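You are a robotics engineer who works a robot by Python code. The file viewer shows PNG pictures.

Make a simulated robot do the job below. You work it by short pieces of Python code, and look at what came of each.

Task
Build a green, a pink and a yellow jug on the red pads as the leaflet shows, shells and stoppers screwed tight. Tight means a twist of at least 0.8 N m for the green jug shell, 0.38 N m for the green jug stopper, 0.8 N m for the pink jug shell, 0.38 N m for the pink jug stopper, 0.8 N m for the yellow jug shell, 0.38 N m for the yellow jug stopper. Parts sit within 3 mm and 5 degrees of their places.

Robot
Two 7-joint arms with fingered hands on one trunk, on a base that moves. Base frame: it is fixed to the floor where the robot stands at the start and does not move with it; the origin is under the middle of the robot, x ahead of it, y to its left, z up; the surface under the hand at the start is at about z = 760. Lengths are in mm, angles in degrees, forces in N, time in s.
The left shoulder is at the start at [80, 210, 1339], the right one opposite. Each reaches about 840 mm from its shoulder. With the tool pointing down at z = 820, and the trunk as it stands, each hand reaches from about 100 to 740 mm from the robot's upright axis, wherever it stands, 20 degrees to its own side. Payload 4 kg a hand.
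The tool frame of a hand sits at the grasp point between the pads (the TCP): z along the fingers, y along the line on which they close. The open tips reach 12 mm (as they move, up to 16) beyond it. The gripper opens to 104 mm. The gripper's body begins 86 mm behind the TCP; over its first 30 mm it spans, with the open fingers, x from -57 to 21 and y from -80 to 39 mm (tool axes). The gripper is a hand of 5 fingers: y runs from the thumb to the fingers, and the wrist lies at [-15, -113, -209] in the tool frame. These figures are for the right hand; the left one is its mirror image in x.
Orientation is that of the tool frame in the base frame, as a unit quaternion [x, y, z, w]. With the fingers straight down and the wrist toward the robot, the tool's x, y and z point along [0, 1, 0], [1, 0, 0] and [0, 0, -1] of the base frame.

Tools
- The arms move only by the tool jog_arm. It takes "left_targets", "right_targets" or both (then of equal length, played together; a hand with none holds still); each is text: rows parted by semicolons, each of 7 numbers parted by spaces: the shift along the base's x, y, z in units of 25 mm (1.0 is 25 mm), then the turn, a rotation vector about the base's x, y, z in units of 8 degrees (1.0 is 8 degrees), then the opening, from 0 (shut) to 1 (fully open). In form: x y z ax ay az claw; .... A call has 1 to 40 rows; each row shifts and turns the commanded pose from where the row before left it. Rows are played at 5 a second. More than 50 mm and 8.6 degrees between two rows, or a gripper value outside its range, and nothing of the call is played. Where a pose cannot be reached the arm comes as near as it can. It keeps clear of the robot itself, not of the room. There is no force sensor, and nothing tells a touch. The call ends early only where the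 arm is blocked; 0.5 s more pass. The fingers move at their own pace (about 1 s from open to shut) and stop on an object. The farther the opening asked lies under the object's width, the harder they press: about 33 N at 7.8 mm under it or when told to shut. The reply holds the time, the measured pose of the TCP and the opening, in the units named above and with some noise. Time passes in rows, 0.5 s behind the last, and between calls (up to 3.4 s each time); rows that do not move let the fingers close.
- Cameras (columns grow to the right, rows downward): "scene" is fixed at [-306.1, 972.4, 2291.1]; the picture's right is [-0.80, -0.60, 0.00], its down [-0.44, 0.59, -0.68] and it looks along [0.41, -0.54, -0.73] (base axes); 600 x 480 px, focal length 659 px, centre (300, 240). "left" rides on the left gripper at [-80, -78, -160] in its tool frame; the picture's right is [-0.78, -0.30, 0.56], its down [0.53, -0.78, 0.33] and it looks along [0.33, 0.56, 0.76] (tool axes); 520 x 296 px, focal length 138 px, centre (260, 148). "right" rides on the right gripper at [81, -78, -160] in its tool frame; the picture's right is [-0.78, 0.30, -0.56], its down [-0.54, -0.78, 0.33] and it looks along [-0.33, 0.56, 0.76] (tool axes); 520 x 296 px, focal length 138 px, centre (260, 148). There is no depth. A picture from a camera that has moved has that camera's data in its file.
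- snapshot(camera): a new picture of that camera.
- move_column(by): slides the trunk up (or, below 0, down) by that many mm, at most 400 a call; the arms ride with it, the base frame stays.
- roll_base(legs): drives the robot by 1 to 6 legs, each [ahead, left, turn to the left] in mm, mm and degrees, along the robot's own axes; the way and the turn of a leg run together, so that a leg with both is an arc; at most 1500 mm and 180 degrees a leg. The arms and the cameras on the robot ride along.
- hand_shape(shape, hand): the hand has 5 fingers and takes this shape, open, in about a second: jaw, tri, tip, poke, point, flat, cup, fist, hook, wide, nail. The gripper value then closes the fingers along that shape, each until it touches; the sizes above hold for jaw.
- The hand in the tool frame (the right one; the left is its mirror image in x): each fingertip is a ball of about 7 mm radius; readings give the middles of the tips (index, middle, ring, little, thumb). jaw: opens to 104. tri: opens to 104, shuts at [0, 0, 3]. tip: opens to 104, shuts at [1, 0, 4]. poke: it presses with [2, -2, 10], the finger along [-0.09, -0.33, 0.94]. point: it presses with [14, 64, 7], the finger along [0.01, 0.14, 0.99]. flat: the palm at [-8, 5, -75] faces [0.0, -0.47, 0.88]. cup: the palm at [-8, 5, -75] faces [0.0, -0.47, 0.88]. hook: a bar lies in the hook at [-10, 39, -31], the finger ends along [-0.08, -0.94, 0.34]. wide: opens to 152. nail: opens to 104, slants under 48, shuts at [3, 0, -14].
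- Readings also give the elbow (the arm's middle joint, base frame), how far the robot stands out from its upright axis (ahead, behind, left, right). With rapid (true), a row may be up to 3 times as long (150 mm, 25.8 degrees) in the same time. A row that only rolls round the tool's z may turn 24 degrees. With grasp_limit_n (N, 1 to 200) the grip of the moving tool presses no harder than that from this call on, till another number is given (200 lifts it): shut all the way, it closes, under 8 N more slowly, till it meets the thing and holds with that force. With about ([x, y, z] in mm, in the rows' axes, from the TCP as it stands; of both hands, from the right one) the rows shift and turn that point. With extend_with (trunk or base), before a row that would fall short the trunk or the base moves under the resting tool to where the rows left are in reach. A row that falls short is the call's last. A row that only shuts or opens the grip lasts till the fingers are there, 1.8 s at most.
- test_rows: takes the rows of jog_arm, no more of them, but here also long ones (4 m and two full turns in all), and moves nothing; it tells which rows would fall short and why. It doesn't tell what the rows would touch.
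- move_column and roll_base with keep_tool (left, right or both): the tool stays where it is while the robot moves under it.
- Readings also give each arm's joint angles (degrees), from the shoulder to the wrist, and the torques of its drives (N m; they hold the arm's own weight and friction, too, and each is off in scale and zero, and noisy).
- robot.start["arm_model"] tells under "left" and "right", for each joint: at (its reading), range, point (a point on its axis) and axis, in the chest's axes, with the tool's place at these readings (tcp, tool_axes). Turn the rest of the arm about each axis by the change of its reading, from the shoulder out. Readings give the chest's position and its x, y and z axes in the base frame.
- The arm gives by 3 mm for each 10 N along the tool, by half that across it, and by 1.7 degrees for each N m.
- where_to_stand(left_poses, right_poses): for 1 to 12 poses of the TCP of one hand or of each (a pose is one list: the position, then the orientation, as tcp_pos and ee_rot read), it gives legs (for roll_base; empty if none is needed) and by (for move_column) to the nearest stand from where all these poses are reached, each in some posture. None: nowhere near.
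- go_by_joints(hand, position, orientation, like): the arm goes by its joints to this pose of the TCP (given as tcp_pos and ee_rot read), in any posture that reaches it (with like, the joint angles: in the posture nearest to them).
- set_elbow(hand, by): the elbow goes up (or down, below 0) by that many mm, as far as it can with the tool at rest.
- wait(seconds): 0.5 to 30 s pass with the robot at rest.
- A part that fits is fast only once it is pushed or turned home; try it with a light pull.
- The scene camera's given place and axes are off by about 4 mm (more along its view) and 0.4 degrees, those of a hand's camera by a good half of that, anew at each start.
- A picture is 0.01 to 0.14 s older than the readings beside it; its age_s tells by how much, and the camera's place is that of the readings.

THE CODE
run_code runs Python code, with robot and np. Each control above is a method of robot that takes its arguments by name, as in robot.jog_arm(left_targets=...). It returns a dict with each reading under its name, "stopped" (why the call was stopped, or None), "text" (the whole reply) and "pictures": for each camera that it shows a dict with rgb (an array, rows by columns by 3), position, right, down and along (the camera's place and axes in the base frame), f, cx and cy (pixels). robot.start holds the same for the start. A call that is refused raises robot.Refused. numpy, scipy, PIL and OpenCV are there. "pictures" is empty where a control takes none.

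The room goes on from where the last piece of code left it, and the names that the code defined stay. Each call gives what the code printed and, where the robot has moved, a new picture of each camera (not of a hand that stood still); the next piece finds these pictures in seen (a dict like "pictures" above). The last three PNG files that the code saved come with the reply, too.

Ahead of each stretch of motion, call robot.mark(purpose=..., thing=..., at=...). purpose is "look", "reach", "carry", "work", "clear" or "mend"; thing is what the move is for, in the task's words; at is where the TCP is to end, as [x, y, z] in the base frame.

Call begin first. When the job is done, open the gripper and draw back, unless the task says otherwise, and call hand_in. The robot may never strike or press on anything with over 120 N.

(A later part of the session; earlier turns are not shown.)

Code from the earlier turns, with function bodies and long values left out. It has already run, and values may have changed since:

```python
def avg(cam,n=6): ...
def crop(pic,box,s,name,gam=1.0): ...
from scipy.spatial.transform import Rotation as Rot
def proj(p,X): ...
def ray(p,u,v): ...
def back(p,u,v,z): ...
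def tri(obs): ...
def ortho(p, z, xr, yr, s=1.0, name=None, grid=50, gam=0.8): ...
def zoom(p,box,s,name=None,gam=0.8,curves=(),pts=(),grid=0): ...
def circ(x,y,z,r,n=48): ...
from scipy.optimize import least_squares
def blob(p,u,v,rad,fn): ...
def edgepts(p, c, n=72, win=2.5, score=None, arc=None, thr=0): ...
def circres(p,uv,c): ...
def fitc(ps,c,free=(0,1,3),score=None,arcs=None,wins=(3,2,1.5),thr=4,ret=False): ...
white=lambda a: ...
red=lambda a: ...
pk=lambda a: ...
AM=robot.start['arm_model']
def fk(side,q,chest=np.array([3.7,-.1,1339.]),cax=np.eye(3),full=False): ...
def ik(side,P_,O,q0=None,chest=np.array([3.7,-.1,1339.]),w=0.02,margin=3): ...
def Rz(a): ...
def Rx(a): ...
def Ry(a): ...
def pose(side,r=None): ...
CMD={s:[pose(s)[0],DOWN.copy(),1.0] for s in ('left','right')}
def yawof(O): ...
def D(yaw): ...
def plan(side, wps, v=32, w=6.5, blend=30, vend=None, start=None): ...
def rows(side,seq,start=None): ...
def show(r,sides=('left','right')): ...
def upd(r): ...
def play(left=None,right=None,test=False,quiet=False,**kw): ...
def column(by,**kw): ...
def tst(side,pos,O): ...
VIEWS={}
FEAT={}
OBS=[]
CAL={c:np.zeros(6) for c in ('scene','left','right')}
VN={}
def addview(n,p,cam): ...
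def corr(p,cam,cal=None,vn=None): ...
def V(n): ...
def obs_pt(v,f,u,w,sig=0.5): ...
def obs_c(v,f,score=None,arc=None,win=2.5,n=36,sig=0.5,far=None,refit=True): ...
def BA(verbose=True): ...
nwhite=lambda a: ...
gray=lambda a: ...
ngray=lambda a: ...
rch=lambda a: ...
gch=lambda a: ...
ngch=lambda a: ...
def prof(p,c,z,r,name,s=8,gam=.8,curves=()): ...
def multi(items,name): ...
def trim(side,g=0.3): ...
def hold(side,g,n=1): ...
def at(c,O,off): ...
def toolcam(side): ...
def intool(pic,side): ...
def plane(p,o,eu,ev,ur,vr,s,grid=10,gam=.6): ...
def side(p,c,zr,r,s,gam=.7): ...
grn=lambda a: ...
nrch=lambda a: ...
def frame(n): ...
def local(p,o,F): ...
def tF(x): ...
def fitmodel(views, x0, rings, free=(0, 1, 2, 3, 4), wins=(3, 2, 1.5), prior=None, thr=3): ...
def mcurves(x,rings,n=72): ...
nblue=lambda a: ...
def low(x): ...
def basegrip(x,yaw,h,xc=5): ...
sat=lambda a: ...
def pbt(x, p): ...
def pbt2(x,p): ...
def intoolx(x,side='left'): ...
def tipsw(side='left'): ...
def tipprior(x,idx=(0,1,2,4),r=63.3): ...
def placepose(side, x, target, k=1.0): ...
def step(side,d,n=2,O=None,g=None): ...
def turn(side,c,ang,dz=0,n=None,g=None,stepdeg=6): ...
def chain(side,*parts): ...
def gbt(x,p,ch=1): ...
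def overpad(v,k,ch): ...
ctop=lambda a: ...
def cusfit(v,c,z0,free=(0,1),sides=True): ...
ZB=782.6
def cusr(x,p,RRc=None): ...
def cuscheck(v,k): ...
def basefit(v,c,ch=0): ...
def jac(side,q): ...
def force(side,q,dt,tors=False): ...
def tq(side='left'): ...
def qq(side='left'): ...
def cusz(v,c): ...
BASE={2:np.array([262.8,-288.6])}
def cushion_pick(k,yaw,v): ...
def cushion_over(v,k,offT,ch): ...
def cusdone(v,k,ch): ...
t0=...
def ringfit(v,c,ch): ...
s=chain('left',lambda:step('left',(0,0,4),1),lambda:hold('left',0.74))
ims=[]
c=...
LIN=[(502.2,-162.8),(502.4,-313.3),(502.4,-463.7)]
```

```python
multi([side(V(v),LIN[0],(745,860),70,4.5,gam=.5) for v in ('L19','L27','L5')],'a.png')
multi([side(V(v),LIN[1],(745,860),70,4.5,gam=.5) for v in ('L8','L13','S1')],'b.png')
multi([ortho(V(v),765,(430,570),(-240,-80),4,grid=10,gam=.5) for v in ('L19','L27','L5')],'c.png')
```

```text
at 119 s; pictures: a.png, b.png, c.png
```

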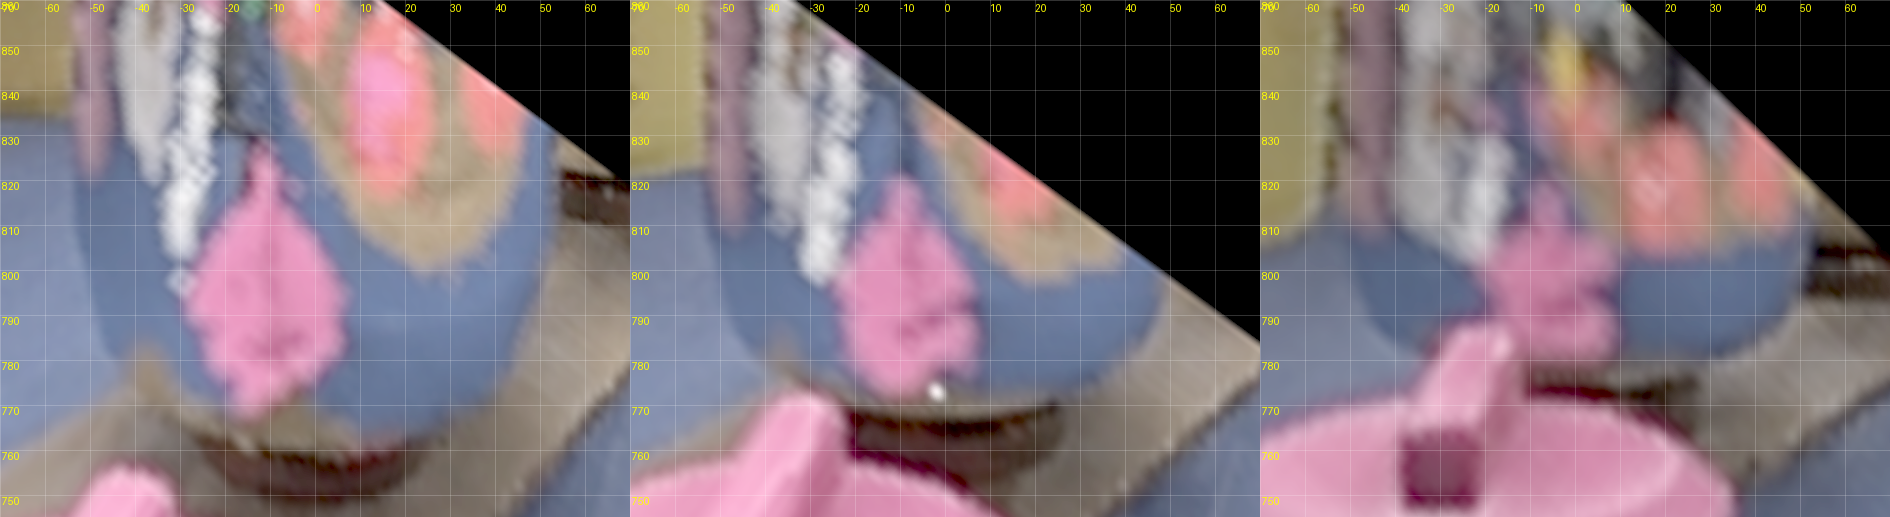

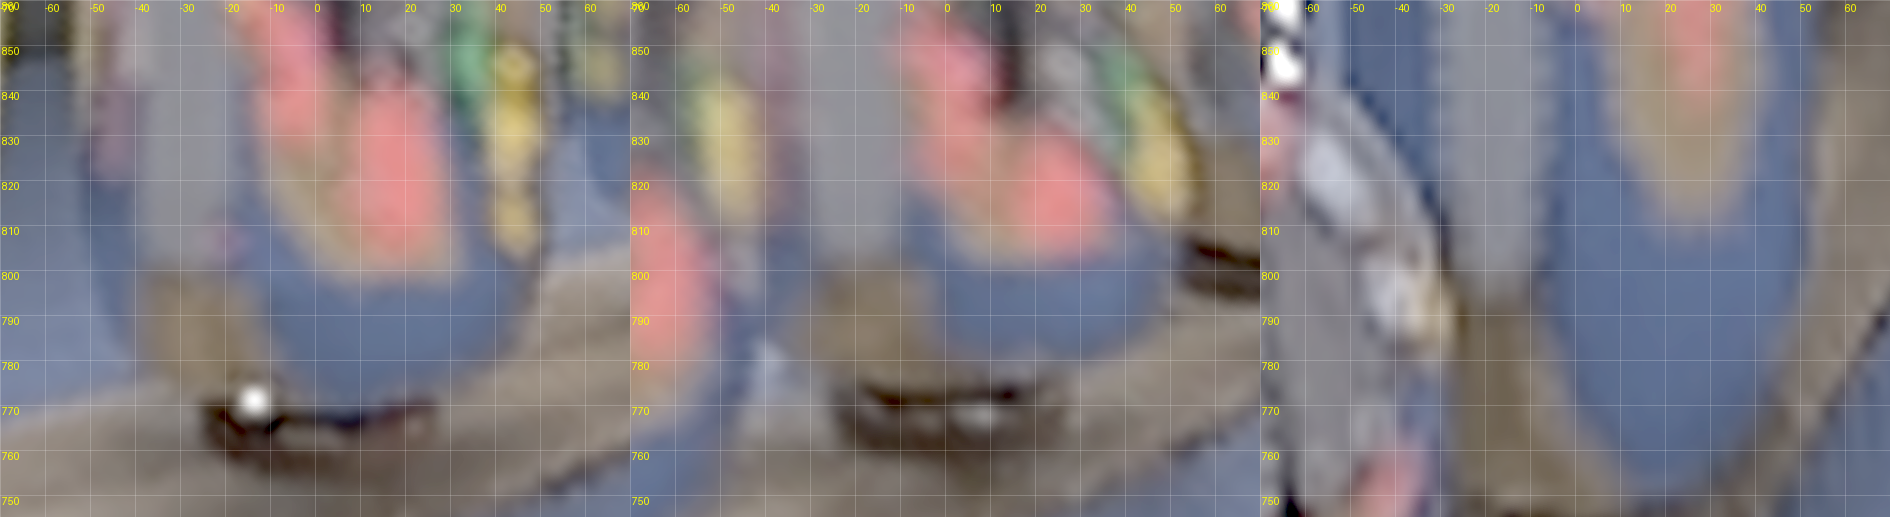

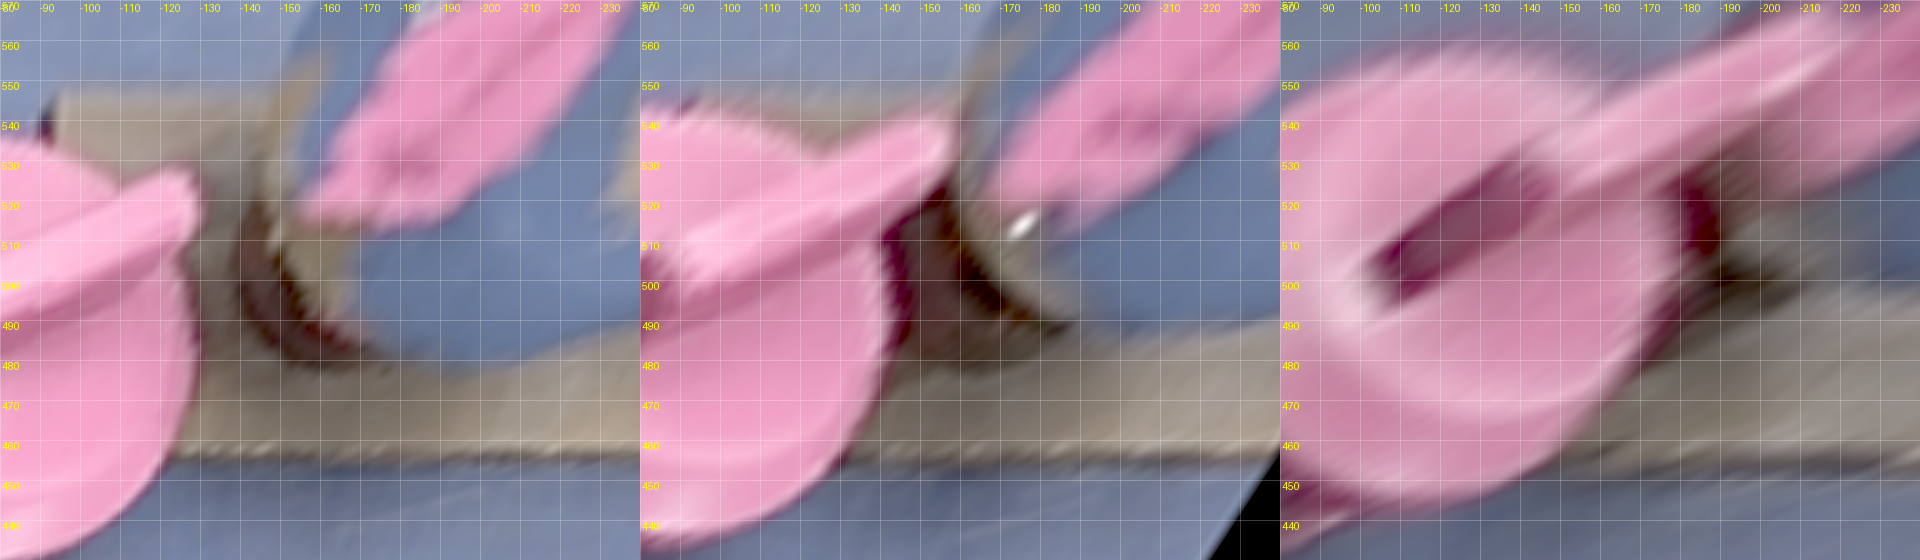

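```python
def qp(p,yaw): return [float(a) for a in list(p)+list(Rot.from_matrix(D(yaw)).as_quat())]
def wts(left=None,right=None):
    kw={}
    if left: kw['left_poses']=[qp(*a) for a in left]
    if right: kw['right_poses']=[qp(*a) for a in right]
    return robot.where_to_stand(**kw)['text'].replace('\n',' ')
PAD=[(263,161.3),(262.5,-63.5),(262.7,-288.6)]
for yaw in (0,30,60):
    print('R liners',yaw,wts(right=[((*LIN[k],970),yaw) for k in range(3)]+[((*PAD[k],1040),yaw) for k in range(3)]))
for yaw in (0,-30,-60):
    print('L liner',yaw,wts(left=[((*LIN[0],970),yaw),((*PAD[0],1040),yaw)]))
    print('L seals',yaw,wts(left=[((552,y,770),yaw) for y in (229,131,47)]+[((*PAD[k],1045),yaw) for k in range(3)]))
for k in range(3):
    for yaw in (-60,0,60,120):
        print('shell pad',k,yaw,wts(right=[((*PAD[k],1310),yaw),((*PAD[k],1050),yaw)]))
```

```text
R liners 0 legs: [[-75.0, 0.0, 0.0]] by: -100.0
R liners 30 legs: [[-75.0, -75.0, 0.0]] by: 0.0
R liners 60 legs: [[0.0, -75.0, 0.0]] by: -100.0
L liner 0 legs: [[-75.0, -150.0, 0.0]] by: 0.0
L seals 0 legs: [[75.0, -75.0, 0.0], [0.0, 0.0, -30.0]] by: 100.0
L liner -30 legs: [[-75.0, -75.0, 0.0]] by: 0.0
L seals -30 legs: [[0.0, -225.0, 0.0]] by: -200.0
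L liner -60 legs: [[0.0, -75.0, 0.0]] by: 0.0
L seals -60 legs: [[0.0, -75.0, 0.0]] by: -300.0
shell pad 0 -60 legs: [[-75.0, 150.0, 0.0]] by: 100.0
shell pad 0 0 legs: [[-75.0, 0.0, 0.0]] by: 100.0
shell pad 0 60 legs: [] by: 0.0
shell pad 0 120 legs: [] by: 0.0
shell pad 1 -60 legs: [[-75.0, 75.0, 0.0]] by: 0.0
shell pad 1 0 legs: [[-75.0, 0.0, 0.0]] by: 100.0
shell pad 1 60 legs: [] by: 100.0
shell pad 1 120 legs: [] by: 0.0
shell pad 2 -60 legs: [[-75.0, 0.0, 0.0]] by: 0.0
shell pad 2 0 legs: [[0.0, 75.0, 0.0]] by: 0.0
shell pad 2 60 legs: [] by: 0.0
shell pad 2 120 legs: [] by: 100.0
at 119 s; pictures: scene
```

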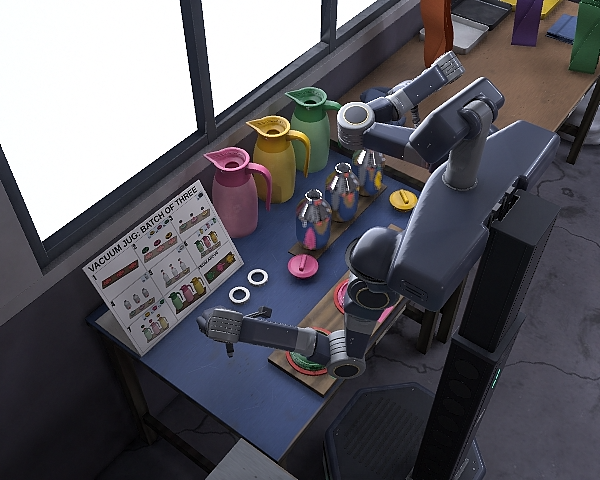

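```python
def _unit(a): a=np.array(a,float); return a/np.linalg.norm(a)
AX={s:[_unit(a) for a in AM[s]['axis']] for s in AM}; PT={s:np.array(AM[s]['point'],float) for s in AM}
def rod(a,t):
    K=np.array([[0,-a[2],a[1]],[a[2],0,-a[0]],[-a[1],a[0],0]]); return np.eye(3)+np.sin(t)*K+(1-np.cos(t))*K@K
def fkj(side,q):
    R=np.eye(3);t=np.zeros(3);ps=[];axs=[]
    for i in range(7):
        p=PT[side][i];a=AX[side][i]; ps.append(R@p+t);axs.append(R@a)
        Ri=rod(a,np.radians(q[i]-AM[side]['at'][i])); t=R@(p-Ri@p)+t; R=R@Ri
    P_=R@np.array(AM[side]['tcp'])+t; O=R@np.array(AM[side]['tool_axes']).T
    ps=np.array(ps);axs=np.array(axs)
    J=np.vstack([np.cross(axs,P_-ps).T,axs.T*200])
    return P_,O,J,ps
def newton(side,q,P_,O,it=30):
    q=np.array(q,float)
    for _ in range(it):
        p,o,J,ps=fkj(side,q); e=np.r_[P_-p,200*Rot.from_matrix(O@o.T).as_rotvec()]
        if np.linalg.norm(e)<.05: return q,True
        dq=np.degrees(J.T@np.linalg.solve(J@J.T+25*np.eye(6),e)); q+=dq*min(1,15/abs(dq).max())
    return q,False
def margin(side,q):
    r=np.array(AM[side]['range']); m=np.minimum(q-r[:,0],r[:,1]-q); return m.min(),int(m.argmin())+1
def sweep(side,pos,O,chest,q0=None):
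    P_=np.array(pos,float)-chest; sg=1 if side=='left' else -1
    q,e=ik(side,np.array(pos,float),O,q0=q0 if q0 is not None else np.array([20,10,0,90,0,-70,0.])*[sg,1,sg,1,sg,1,sg],chest=np.array(chest,float),margin=-40,w=.002)
    q,ok=newton(side,q,P_,O)
    if not ok: return []
    out=[]
    for d in (1,-1):
        qq_=q.copy(); prev=None
        for k in range(40):
            J,ps=fkj(side,qq_)[2:]; n=np.linalg.svd(J)[2][-1]
            if prev is None: n*=d*np.sign(n[2] or 1)
            else: n*=np.sign(n@prev)
            prev=n; out.append((d*k,qq_.copy(),margin(side,qq_),ps[3]+chest)); qq_,ok=newton(side,qq_+8*n,P_,O,6)
            if not ok: break
    return sorted(out,key=lambda a:a[0])
def report(side,pos,yaw,chest):
    o=[a for a in sweep(side,pos,D(yaw),np.array(chest,float)) if a[2][0]>0]
    if not o: return 'none'
    b=max(o,key=lambda a:a[2][0]); low=min(o,key=lambda a:a[3][2])
    return 'best m%3.0f(J%d) elbow %s | lowest m%3.0f elbow %s q %s'%(*b[2],np.round(b[3]),low[2][0],np.round(low[3]),np.round(low[1]))
for chest in [(3,0,1410),(-70,0,1410),(-130,-63,1410)]:
    print(chest)
    for k in range(3):
        for yaw in (20,50): print('  R pad',k,yaw,report('right',(*PAD[k],1025),yaw,chest))
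    for k in range(3):
        for yaw in (-20,-50): print('  L pad',k,yaw,report('left',(*PAD[k],1035),yaw,chest))
```

```text
(3, 0, 1410)
  R pad 0 20 best m 32(J6) elbow [ 350.  -99. 1341.] | lowest m 28 elbow [  92. -158. 1114.] q [-77.  14.   2.  96. -30. -87.  51.]
  R pad 0 50 best m 44(J6) elbow [ 324. -210. 1234.] | lowest m 39 elbow [  90. -186. 1111.] q [-68.   9.   2. 101. -10. -75.  16.]
  R pad 1 20 best m 17(J4) elbow [ -74. -290. 1164.] | lowest m 17 elbow [ -27. -339. 1160.] q [-50. -30.   0. 130. -19. -68.  32.]
  R pad 1 50 best m 17(J4) elbow [ -92. -115. 1183.] | lowest m 17 elbow [ -67. -271. 1155.] q [-22. -28.  -0. 130.  17. -69. -29.]
  R pad 2 20 best m 20(J4) elbow [   5. -102. 1140.] | lowest m 20 elbow [   5. -102. 1140.] q [ 55. -22.   2. 127.  37. -94. -71.]
  R pad 2 50 best m 29(J4) elbow [ -81. -301. 1173.] | lowest m  1 elbow [  42. -159. 1116.] q [  52.   -9.    3.  118.   40. -114.  -90.]
  L pad 0 -20 best m 10(J4) elbow [-113.   96. 1209.] | lowest m 10 elbow [-136.  202. 1201.] q [  2. -42.   1. 137.  16. -60. -26.]
  L pad 0 -50 best m 16(J4) elbow [ -29.   85. 1159.] | lowest m 16 elbow [ -66.  155. 1153.] q [ 20. -27.   1. 131.  35. -90. -67.]
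  L pad 1 -20 best m 32(J4) elbow [  27.  225. 1115.] | lowest m 28 elbow [  68.  243. 1112.] q [-67.  -3.  -3. 115. -27. -87.  45.]
  L pad 1 -50 best m 28(J4) elbow [  38.  250. 1116.] | lowest m 28 elbow [  48.  257. 1115.] q [-56.  -7.   0. 119.  -3. -75.   5.]
  L pad 2 -20 best m 38(J6) elbow [ 298.   14. 1342.] | lowest m 28 elbow [ 113.   48. 1158.] q [-79.  37.  -1.  66. -31. -83.  58.]
  L pad 2 -50 best m 51(J6) elbow [ 323.   79. 1290.] | lowest m 33 elbow [ 116.   78. 1142.] q [-74.  31.   2.  75. -15. -72.  23.]
(-70, 0, 1410)
  R pad 0 20 best m 37(J6) elbow [ 285. -155. 1309.] | lowest m 34 elbow [  38. -141. 1119.] q [-66.  19.   2.  90. -25. -81.  42.]
  R pad 0 50 best m 51(J3) elbow [ 252. -232. 1237.] | lowest m 43 elbow [  40. -159. 1116.] q [-57.  15.   3.  94.  -3. -72.   4.]
  R pad 1 20 best m 24(J4) elbow [-111. -196. 1134.] | lowest m 24 elbow [ -80. -261. 1127.] q [-30. -16.  -2. 123.  -7. -71.  11.]
  R pad 1 50 best m 27(J4) elbow [ -81. -127. 1135.] | lowest m 27 elbow [ -68. -230. 1120.] q [-14. -11.  -0. 120.  21. -78. -34.]
  R pad 2 20 best m 28(J4) elbow [ -60. -173. 1119.] | lowest m 27 elbow [ -52. -164. 1119.] q [ 38. -11.   2. 119.  32. -88. -55.]
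  R pad 2 50 best m 16(J1) elbow [ -13. -511. 1404.] | lowest m  8 elbow [  -2. -202. 1110.] q [  46.    1.   -4.  109.   39. -107.  -79.]
  L pad 0 -20 best m 19(J4) elbow [-115.  157. 1140.] | lowest m 19 elbow [-120.  206. 1138.] q [  2. -21.   0. 128.  14. -72. -22.]
  L pad 0 -50 best m 26(J4) elbow [ -70.  223. 1120.] | lowest m 23 elbow [ -64.  192. 1119.] q [ 13. -10.   1. 121.  33. -92. -57.]
  L pad 1 -20 best m 34(J6) elbow [   3.  207. 1110.] | lowest m 33 elbow [   6.  209. 1110.] q [-59.   4.   4. 109. -20. -82.  32.]
  L pad 1 -50 best m 37(J4) elbow [   5.  218. 1110.] | lowest m 37 elbow [   2.  214. 1110.] q [-45.   2.   3. 110.   5. -76.  -7.]
  L pad 2 -20 best m 43(J6) elbow [ 242.   41. 1328.] | lowest m 35 elbow [  62.   38. 1169.] q [-72.  40.   2.  60. -30. -77.  51.]
  L pad 2 -50 best m 56(J6) elbow [ 254.  102. 1277.] | lowest m 43 elbow [  76.   66. 1155.] q [-64.  36.   0.  68.  -9. -68.  15.]
(-130, -63, 1410)
  R pad 0 20 best m 46(J6) elbow [ 214. -177. 1313.] | lowest m 41 elbow [  19. -142. 1150.] q [-61.  34.   1.  69. -24. -74.  41.]
  R pad 0 50 best m 59(J6) elbow [ 203. -235. 1257.] | lowest m 48 elbow [  28. -163. 1143.] q [-54.  31.   1.  73.  -2. -67.   3.]
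  R pad 1 20 best m 39(J4) elbow [ 131. -415. 1219.] | lowest m 39 elbow [ -60. -278. 1110.] q [-40.   2.   3. 108. -10. -75.  16.]
  R pad 1 50 best m 41(J4) elbow [ 116. -448. 1233.] | lowest m 38 elbow [ -48. -273. 1109.] q [-22.   5.  -3. 106.  16. -77. -25.]
  R pad 2 20 best m 31(J4) elbow [ -86. -217. 1117.] | lowest m 31 elbow [-101. -257. 1114.] q [ 19.  -6.  -2. 116.  22. -80. -36.]
  R pad 2 50 best m 28(J1) elbow [ -17. -564. 1339.] | lowest m 18 elbow [ -50. -276. 1109.] q [ 27.   4.  -3. 106.  36. -97. -65.]
  L pad 0 -20 best m 30(J4) elbow [ -94.  124. 1113.] | lowest m 30 elbow [ -96.  132. 1113.] q [ 18.  -5.  -0. 117.  22. -82. -35.]
  L pad 0 -50 best m 27(J1) elbow [ -20.  437. 1341.] | lowest m 16 elbow [ -45.  150. 1110.] q [ 24.   5.   0. 107.  36. -99. -64.]
  L pad 1 -20 best m 37(J4) elbow [ -53.  152. 1110.] | lowest m 37 elbow [ -56.  148. 1110.] q [-37.   3.   1. 110. -10. -77.  15.]
  L pad 1 -50 best m 40(J4) elbow [ 130.  325. 1253.] | lowest m 36 elbow [ -45.  143. 1110.] q [-24.   5.   0. 107.  16. -79. -24.]
  L pad 2 -20 best m 45(J6) elbow [ 216.   51. 1316.] | lowest m 39 elbow [  19.   12. 1151.] q [-62.  34.   2.  70. -24. -76.  40.]
  L pad 2 -50 best m 58(J6) elbow [ 206.  108. 1263.] | lowest m 46 elbow [  31.   35. 1144.] q [-53.  31.   0.  74.  -2. -69.   3.]
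at 119 s; pictures: none, as the robot has not moved
```

```python
robot.mark(purpose='reach',thing='liner',at=[502,-163,970])
column(140)
r=upd(robot.hand_shape(shape='tri',hand='right')); print(r['right_fingertips'])
OR=D(35)
Lp=plan('left',[((420,460,940),D(-50),0.76)])
Rp=plan('right',[((450,-280,1120),D(20),0.8),((*LIN[0],1040),OR,0.72),((*LIN[0],1020),OR,0.72,14)])
play(Lp,Rp,test=True)
```

```text
t 121.6 stopped: None
left tcp [ 420.2  330.  1038.7] yaw -30.0 err [ 0.2  0.  -1.3] rot err [-0.2  0.1  0. ] grip 78.2 
   q [27.6, 12.6, 11.7, 101.3, 32.2, -97.7, -60.2] elbow [122.8, 227.7, 1112.2] 
   tq [0.8, 6.44, 0.59, 3.76, 0.93, 0.49, -0.03]
right tcp [ 400.  -449.  1269.2] yaw -9.8 err [ 0.   1.  -0.8] rot err [-0.4  0.1  0.2] grip 103.6 
   q [-5.2, 93.8, 76.6, 108.8, -60.1, -101.8, -87.2] elbow [376.3, -163.0, 1422.0] 
   tq [0.38, 10.18, -5.44, -1.56, 0.76, 0.07, 0.23]
chest [4.6, 0.4, 1408.5] base [1.5, 0.6, 0.1]
[[7.6, 58.3, 3.3], [-9.5, 58.9, 4.1], [-25.3, -8.3, -51.0], [-36.3, -10.0, -56.1], [0.7, -59.5, 2.0]]
16 rows; every row is in reach
left fingertips at the last pose, as now bent (base frame): [[443.0, 419.0, 936.0], [456.0, 430.0, 937.0], [434.0, 481.0, 996.0], [442.0, 490.0, 1001.0], [389.0, 496.0, 937.0]]
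right fingertips at the last pose, as now bent (base frame): [[544.0, -122.0, 1017.0], [555.0, -135.0, 1016.0], [509.0, -187.0, 1071.0], [514.0, -196.0, 1076.0], [453.0, -196.0, 1018.0]]
at 122 s; pictures: scene, right, left
```

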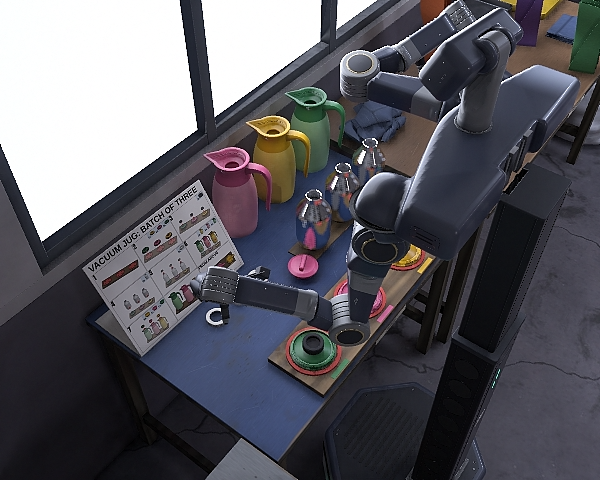

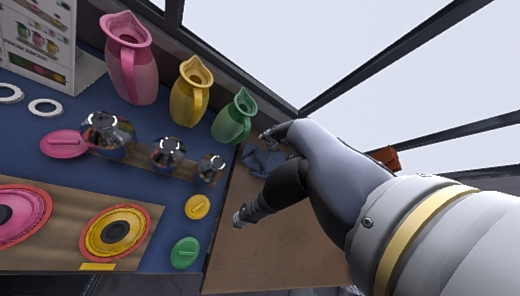

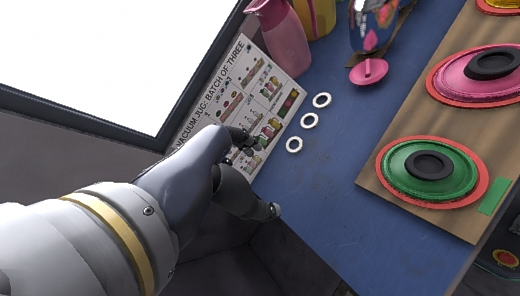

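```python
addview('R2',avg('right',3),'right'); addview('L41',avg('left',3),'left'); addview('S8',avg('scene',4),'scene')
r=play(Lp,Rp); print(r['right_fingertips'])
addview('R3',avg('right',3),'right'); addview('L42',avg('left',3),'left')
zoom(V('R3'),(130,80,330,270),6,'a.png',gam=.7,curves=[circ(*LIN[0],977,24),circ(*LIN[0],910,51.5),circ(*LIN[0],810,52)])
```

```text
t 126.9 stopped: None
left tcp [419.  459.3 939.7] yaw -50.1 err [-1.  -0.7 -0.3] rot err [-0.2 -0.1 -0.1] grip 78.2 
   q [45.1, 32.1, 11.7, 55.8, 29.9, -96.8, -103.6] elbow [183.2, 308.4, 1143.5] 
   tq [0.5, 10.11, 0.6, 3.74, 0.99, -0.22, -0.04]
right tcp [ 501.2 -162.  1018.9] yaw 34.7 err [-1.   0.8 -1.1] rot err [ 0.   0.  -0.3] grip 73.2 
   q [-45.7, 70.2, 110.6, 94.0, -29.2, -76.1, -101.1] elbow [263.4, 7.1, 1312.6] 
   tq [0.51, 9.87, -4.82, 0.86, 0.85, -0.04, 0.13]
chest [2.5, 3.1, 1409.1] base [1.5, 0.6, 0.1]
[[8.8, 45.4, 3.3], [-9.6, 44.7, 3.8], [-24.6, -6.9, -55.0], [-36.0, -7.7, -62.3], [0.7, -46.1, 2.3]]
at 127 s; pictures: scene, right, left, a.png
```

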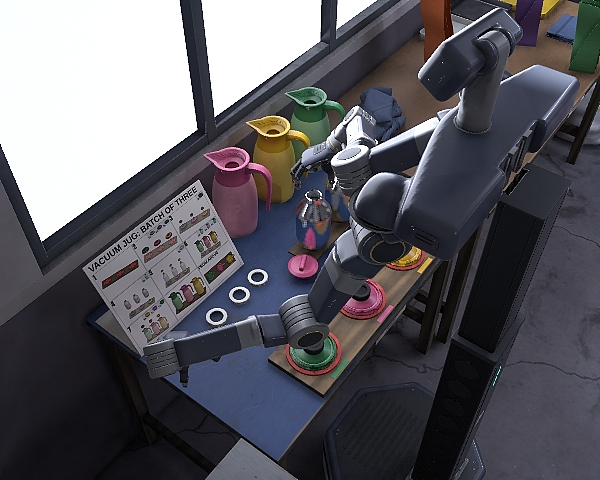

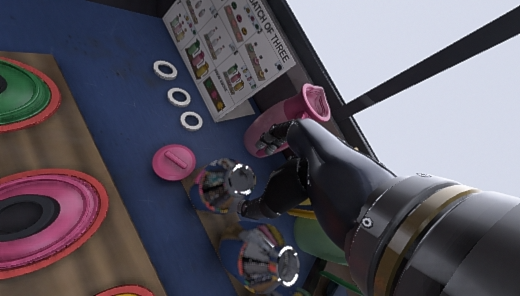

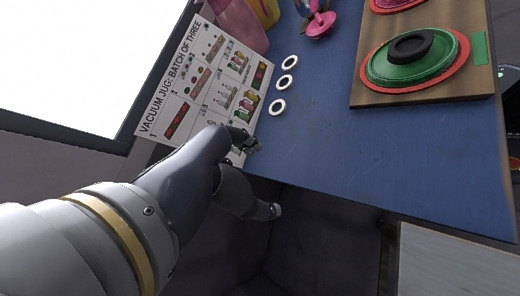

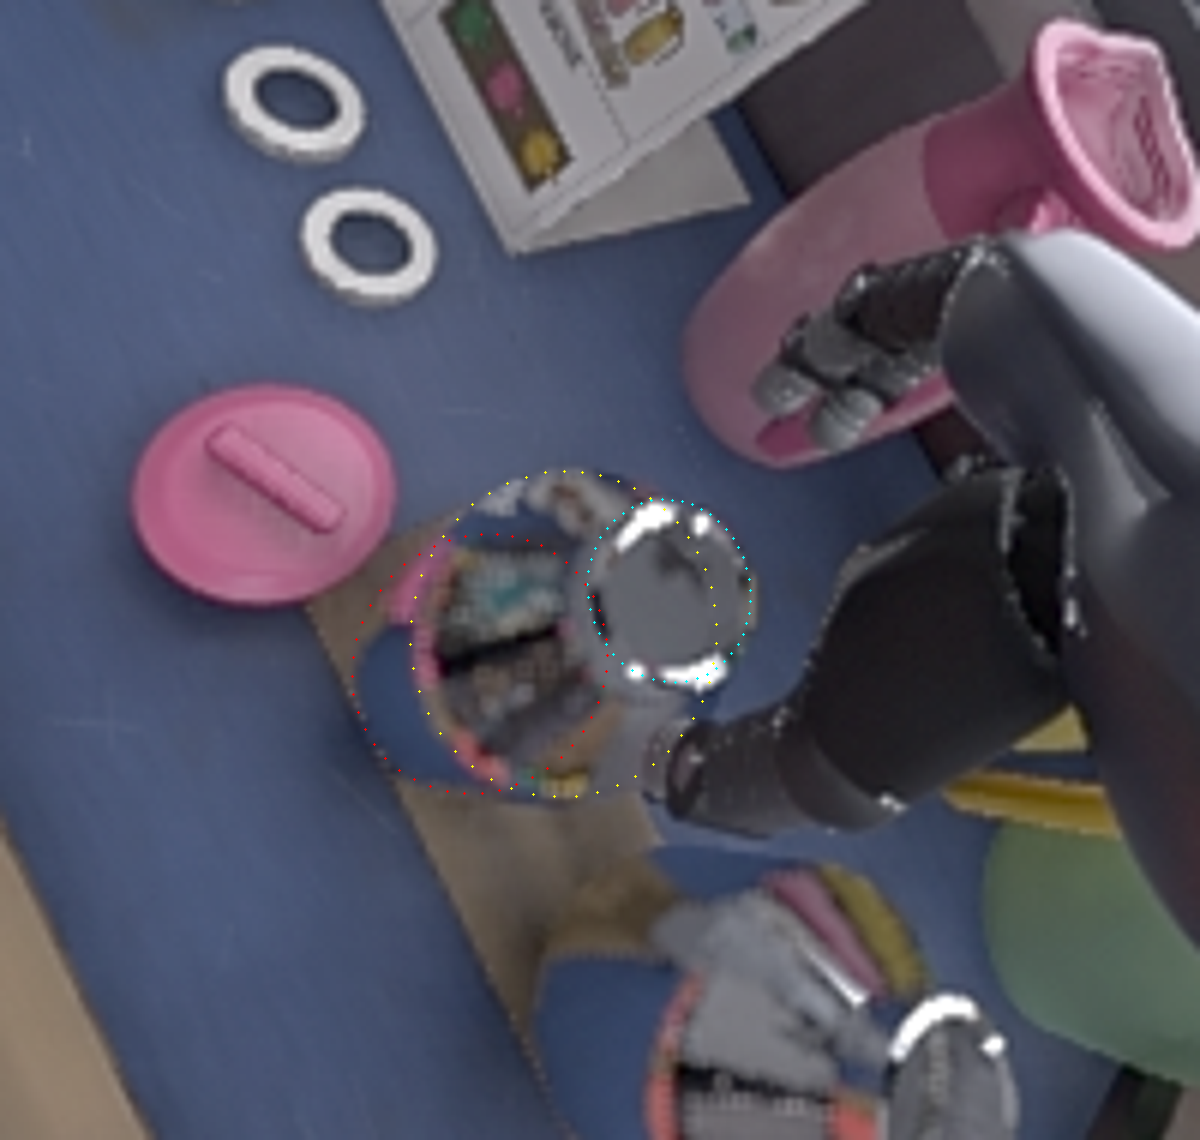

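```python
r=upd(robot.set_elbow(hand='right',by=-200)); show(r,('right',)); print(r['text'][:300])
addview('R4',avg('right',3),'right')
for v in ('R3','R4'):
    for i in range(3): obs_c(v,'sealo%d'%i,white); obs_c(v,'seali%d'%i,nwhite)
    obs_c(v,'pad1',rch,arc=(-50,70),n=40)
for v in ('L41','L42'):
    for i in range(3): obs_c(v,'sealo%d'%i,white); obs_c(v,'seali%d'%i,nwhite)
    obs_c(v,'pad0',rch,n=50,far=-100)
obs_c('R2','pad2',rch,n=50); obs_c('R2','sealo2',white); obs_c('R2','seali2',nwhite); obs_c('R2','pad1',rch,arc=(-120,0))
import time; t_=time.time(); BA(False); print(time.time()-t_,CAL,VN['R3'],VN['R4'])
multi([ortho(V(v),977,(LIN[0][0]-40,LIN[0][0]+40),(LIN[0][1]-40,LIN[0][1]+40),6,grid=10) for v in ('R4','R2','S8')],'a.png')
```

```text
t 129.2 stopped: None
right tcp [ 501.  -161.9 1019.2] yaw 34.7 err [-1.2  0.9 -0.8] rot err [-0.1  0.1 -0.3] grip 73.2 
   q [-22.6, 17.3, 34.4, 94.0, 17.0, -82.5, -45.8] elbow [143.2, -171.6, 1116.7] 
   tq [-0.36, 6.94, -1.19, 4.47, 0.71, 0.74, 0.15]
chest [2.5, -0.0, 1408.1] base [1.5, 0.6, 0.1]
t: 129.2
left_tcp_pos: [419.2, 459.2, 940.2]
left_ee_rot: [0.94, 0.341, 0.0, 0.002]
left_grip_width: 78.2
left_shape: tri
left_fingertips: [[-7.7, 45.0, 4.0], [9.5, 46.6, 3.0], [25.3, -7.5, -55.7], [36.3, -9.4, -61.2], [-0.1, -48.3, 2.7]]
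left_joint angles: [45.1, 32.2, 11.7, 55.7, 29.9, -96.8, -103
41.358747482299805 {'scene': array([-2.4, -3.5,  3.5, -0.1, -0. , -0.2]), 'left': array([ 0.3, -2.5, -2.2, -0.1,  0.2,  0. ]), 'right': array([1. , 1.7, 3.5, 0.1, 0.1, 0. ])} [-0.4 -0.3  0.1  0.  -0.1  0. ] [-0.2 -0.1  0.2 -0.  -0.  -0.1]
at 129 s; pictures: scene, a.png
```

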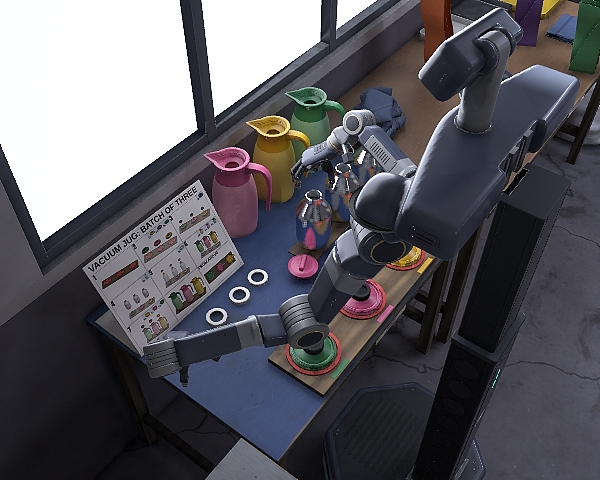

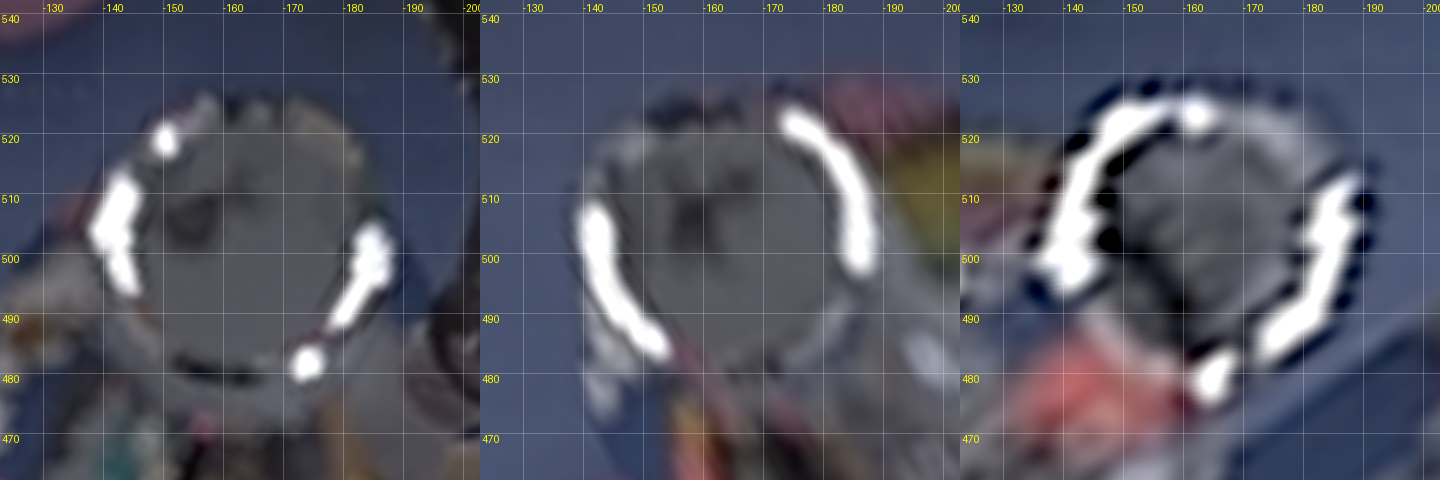

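```python
def refine(v):
    ob=[o for o in OBS if o[1]==v]; p,cam=VIEWS[v]
    def fun(x):
        q=corr(p,cam,vn=x); res=[]
        for k,_,f,e,s in ob:
            r=(proj(q,FEAT[f][:3])-e)/s if k=='p' else circres(q,e,FEAT[f])/s
            res.append(np.sign(r)*np.sqrt(2*np.log1p(r*r/2)))
        return np.concatenate(res+[x/[.7,.7,.7,.12,.12,.12]])
    VN[v]=least_squares(fun,VN[v]).x; return VN[v]
CMD['right'][0]=CMD['right'][0]+[-.5,.8,-.9]
LIN=[(501.9,-163.2),(502.2,-313.6),(502.3,-464.0)]
g=at((*LIN[0],971),OR,(0,-1.5,0))
play(plan('right',[(g,OR,0.7,14)]) and None,plan('right',[(g,OR,0.7,14)]))
r=play(None,hold('right',0.2),grasp_limit_n=18); print(r['right_fingertips'])
addview('R5',avg('right',3),'right'); addview('S9',avg('scene',3),'scene')
for i in range(3): obs_c('R5','sealo%d'%i,white); obs_c('R5','seali%d'%i,nwhite)
obs_c('R5','pad1',rch,arc=(-50,70),n=40); print(refine('R5'))
zoom(V('R5'),(160,120,300,260),8,'a.png',gam=.7,curves=[circ(*LIN[0],977,24),circ(*LIN[0],910,51.5),circ(*LIN[0],810,52)])
```

```text
t 130.8 stopped: None
right tcp [ 503.9 -162.2  972.3] yaw 34.7 err [0.8 0.1 1.3] rot err [-0.1  0.1 -0.3] grip 71.4 
   q [-22.9, 14.5, 34.6, 87.4, 19.1, -74.0, -48.6] elbow [130.2, -174.5, 1111.9] 
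   tq [0.35, 7.44, -1.61, 4.67, 0.59, 0.73, 0.15]
chest [2.5, 0.3, 1408.1] base [1.5, 0.6, 0.1]
t 131.9 stopped: None
right tcp [ 504.2 -162.3  972.7] yaw 34.7 err [1.1 0.  1.7] rot err [ 0.   0.  -0.3] grip 40.7 
   q [-22.9, 14.6, 34.6, 87.5, 19.1, -74.0, -48.6] elbow [130.2, -174.5, 1111.9] 
   tq [0.1, 6.6, -1.33, 4.76, 0.68, 0.65, 0.14]
chest [2.5, 0.3, 1408.1] base [1.5, 0.6, 0.1]
[[8.3, 27.2, 4.4], [-9.0, 27.6, 3.7], [-24.9, -7.1, -56.5], [-35.8, -7.8, -64.5], [-0.5, -28.9, 2.7]]
[ 0.5  0.4  0.6 -0.   0.1 -0. ]
at 132 s; pictures: scene, right, a.png
```

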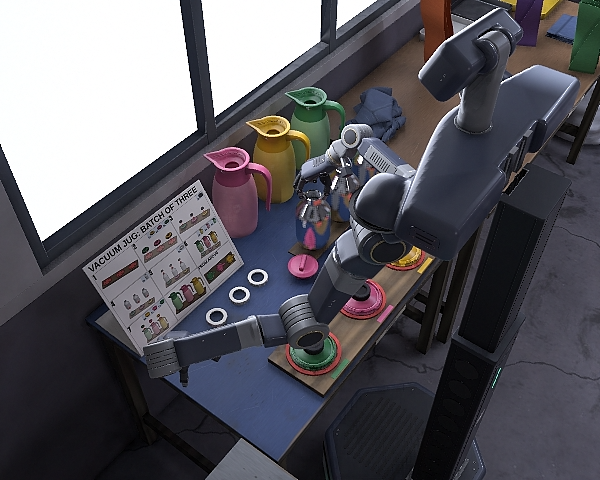

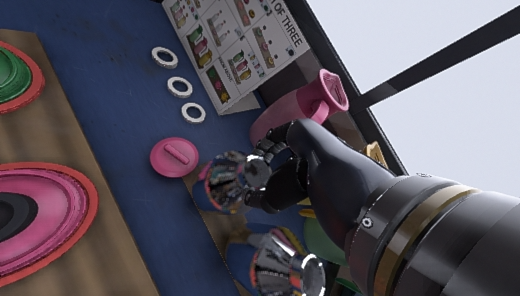

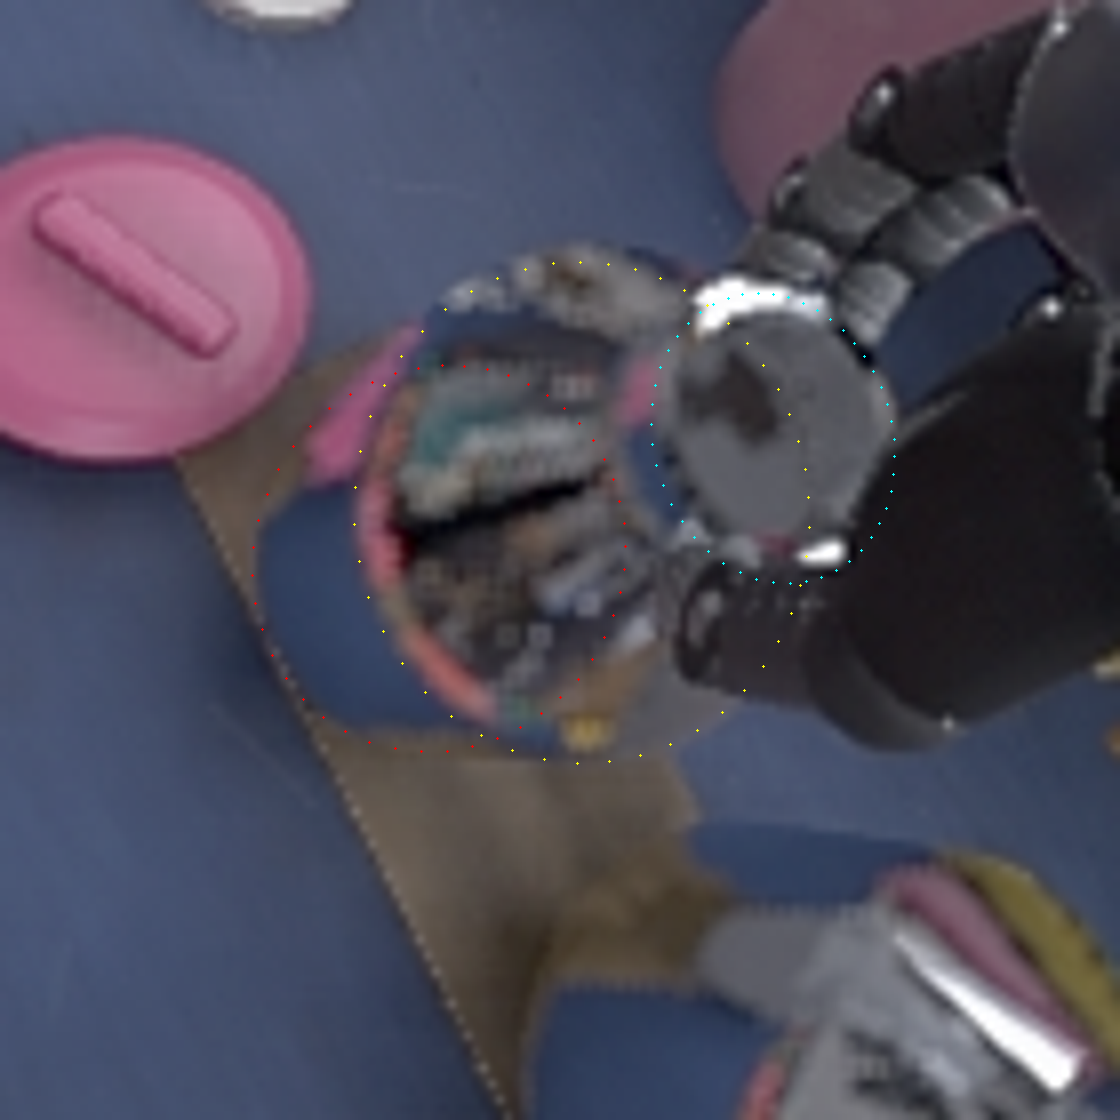

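```python
multi([ortho(V(v),977,(LIN[0][0]-40,LIN[0][0]+40),(LIN[0][1]-40,LIN[0][1]+40),6,grid=10) for v in ('R4','R5','S9')],'a.png')
multi([side(V(v),LIN[0],(750,1000),70,4,gam=.6) for v in ('S8','S9')],'b.png')
multi([ortho(V(v),815,(LIN[0][0]-70,LIN[0][0]+90),(LIN[0][1]-80,LIN[0][1]+80),5,grid=10,gam=.5) for v in ('R4','R5')],'c.png')
```

```text
at 132 s; pictures: a.png, b.png, c.png
```

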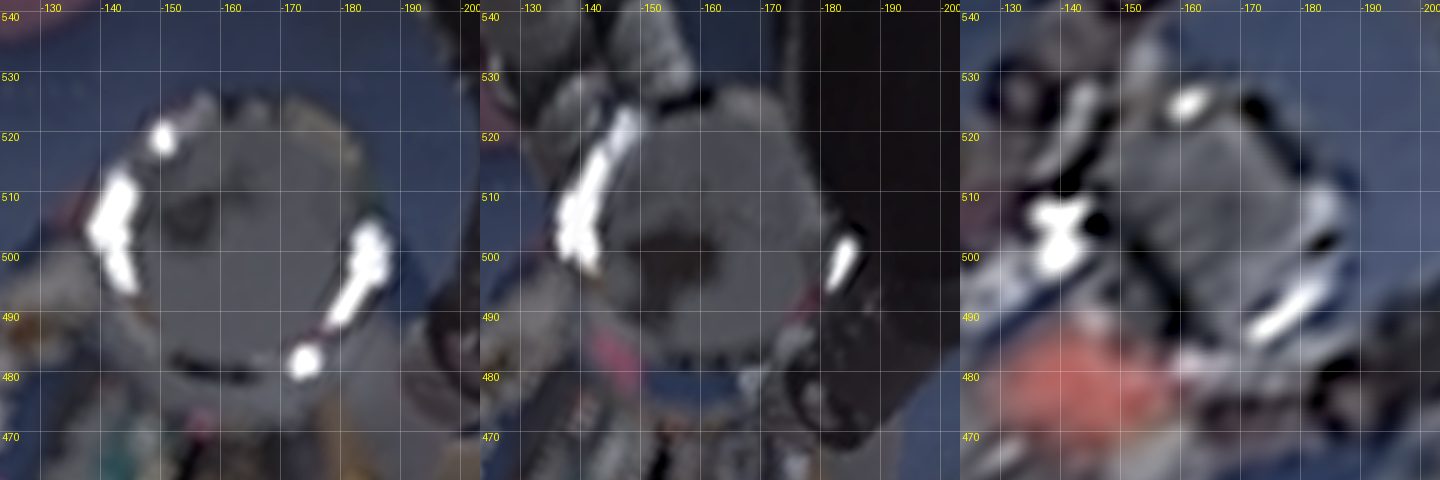

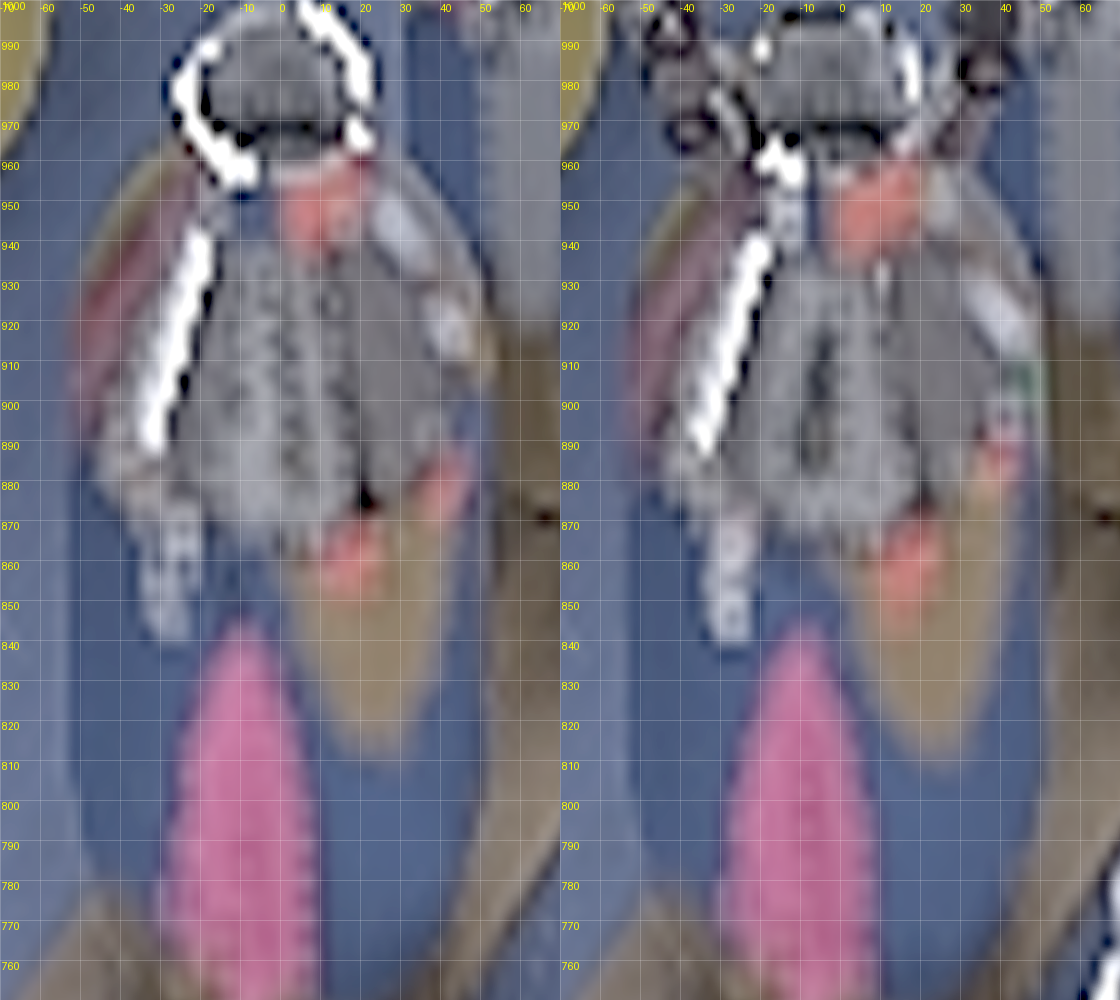

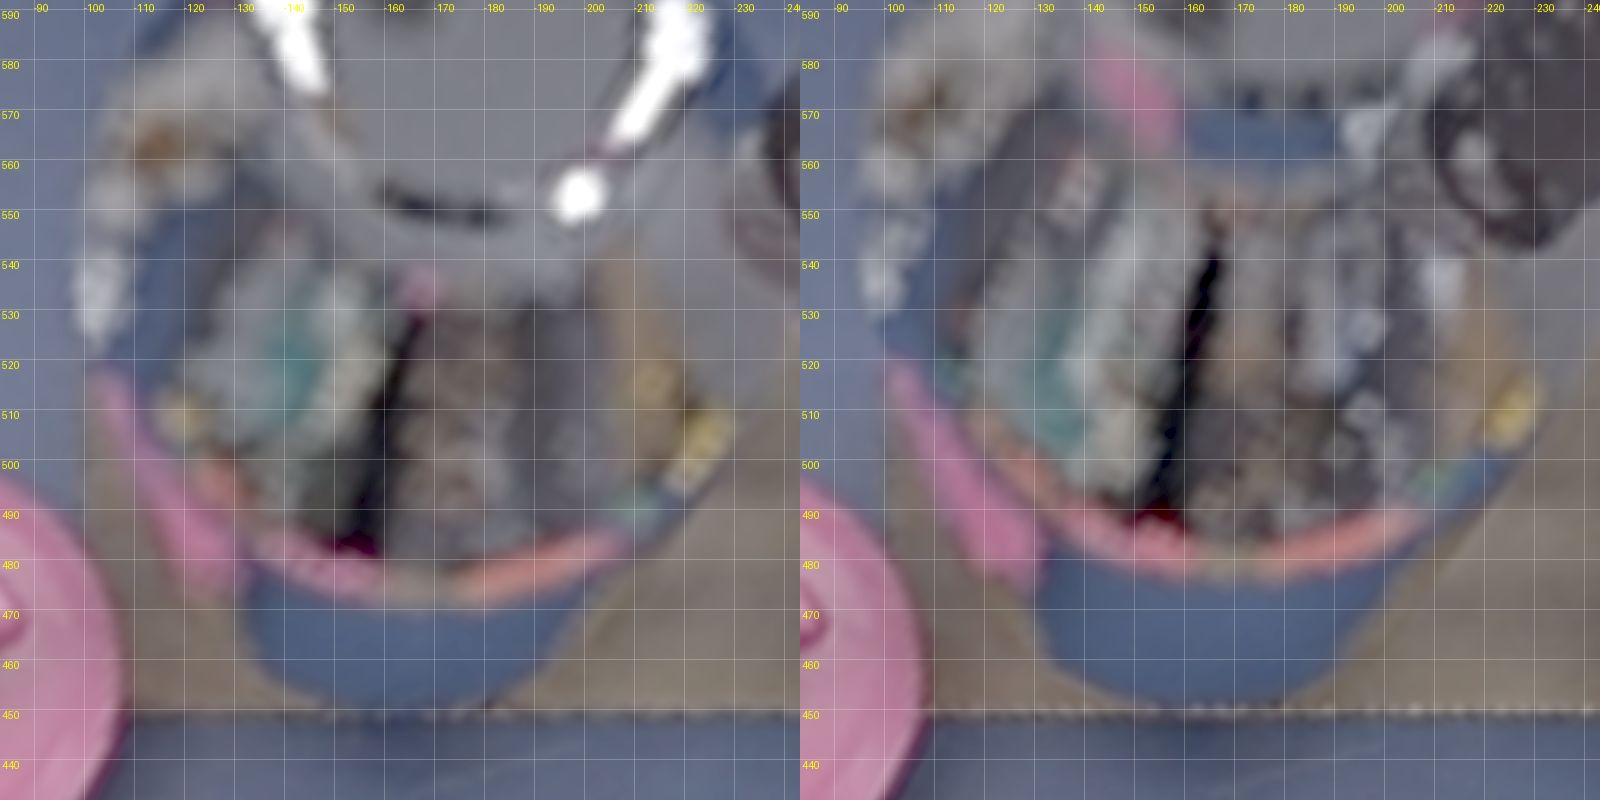

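```python
robot.mark(purpose='carry',thing='liner',at=[265,162,1022])
c=CMD['right'][0]; dfoot=np.r_[LIN[0],765]-(c+[.6,0,1.2]); print(dfoot)
PAD=[(263.2,161.3),(262.6,-63.6),(262.7,-288.8)]
t=np.r_[PAD[0],832]-dfoot-[.3,0,.6]
Rp=plan('right',[(c+[0,0,25],None,None,10),(c+[-5,7,82],None,None,22),(t+[12,-16,16],None,None,28),(t,None,None,10)])
r=play(None,Rp,test=True)
if 'every row' in r['text']:
    r=play(None,Rp); print(r['right_fingertips']); t0=tq('right')
    addview('R6',avg('right',3),'right'); addview('S10',avg('scene',4),'scene'); addview('L43',avg('left',4),'left')
    multi([side(V(v),PAD[0],(770,1060),80,3.5,gam=.6) for v in ('S10','L43')],'a.png')
    zoom(V('R6'),(160,120,300,260),8,'b.png',gam=.7,curves=[circ(*PAD[0],1044,24),circ(*PAD[0],977,51.5),circ(*PAD[0],877,52),circ(*FEAT['pad0'])])
```

```text
[  -1.8   -0.9 -207.2]
24 rows; every row is in reach
right fingertips at the last pose, as now bent (base frame): [[281.0, 185.0, 1035.0], [292.0, 170.0, 1035.0], [273.0, 137.0, 1096.0], [278.0, 128.0, 1103.0], [241.0, 145.0, 1036.0]]
t 137.2 stopped: None
right tcp [ 264.4  161.3 1040.7] yaw 35.2 err [-0.3 -0.9  2.1] rot err [-0.1  0.1  0.2] grip 37.1 
   q [-67.6, 11.8, -4.4, 101.9, -20.5, -83.1, 33.8] elbow [97.7, -169.9, 1110.5] 
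   tq [0.09, 8.21, -0.57, 5.02, -0.5, 1.08, 0.22]
chest [2.6, 1.5, 1407.9] base [1.5, 0.6, 0.1]
[[8.3, 27.2, 4.4], [-7.8, 26.2, 3.6], [-24.6, -4.4, -66.5], [-38.1, -6.0, -71.2], [0.9, -29.5, 2.6]]
at 137 s; pictures: scene, right, a.png, b.png
```

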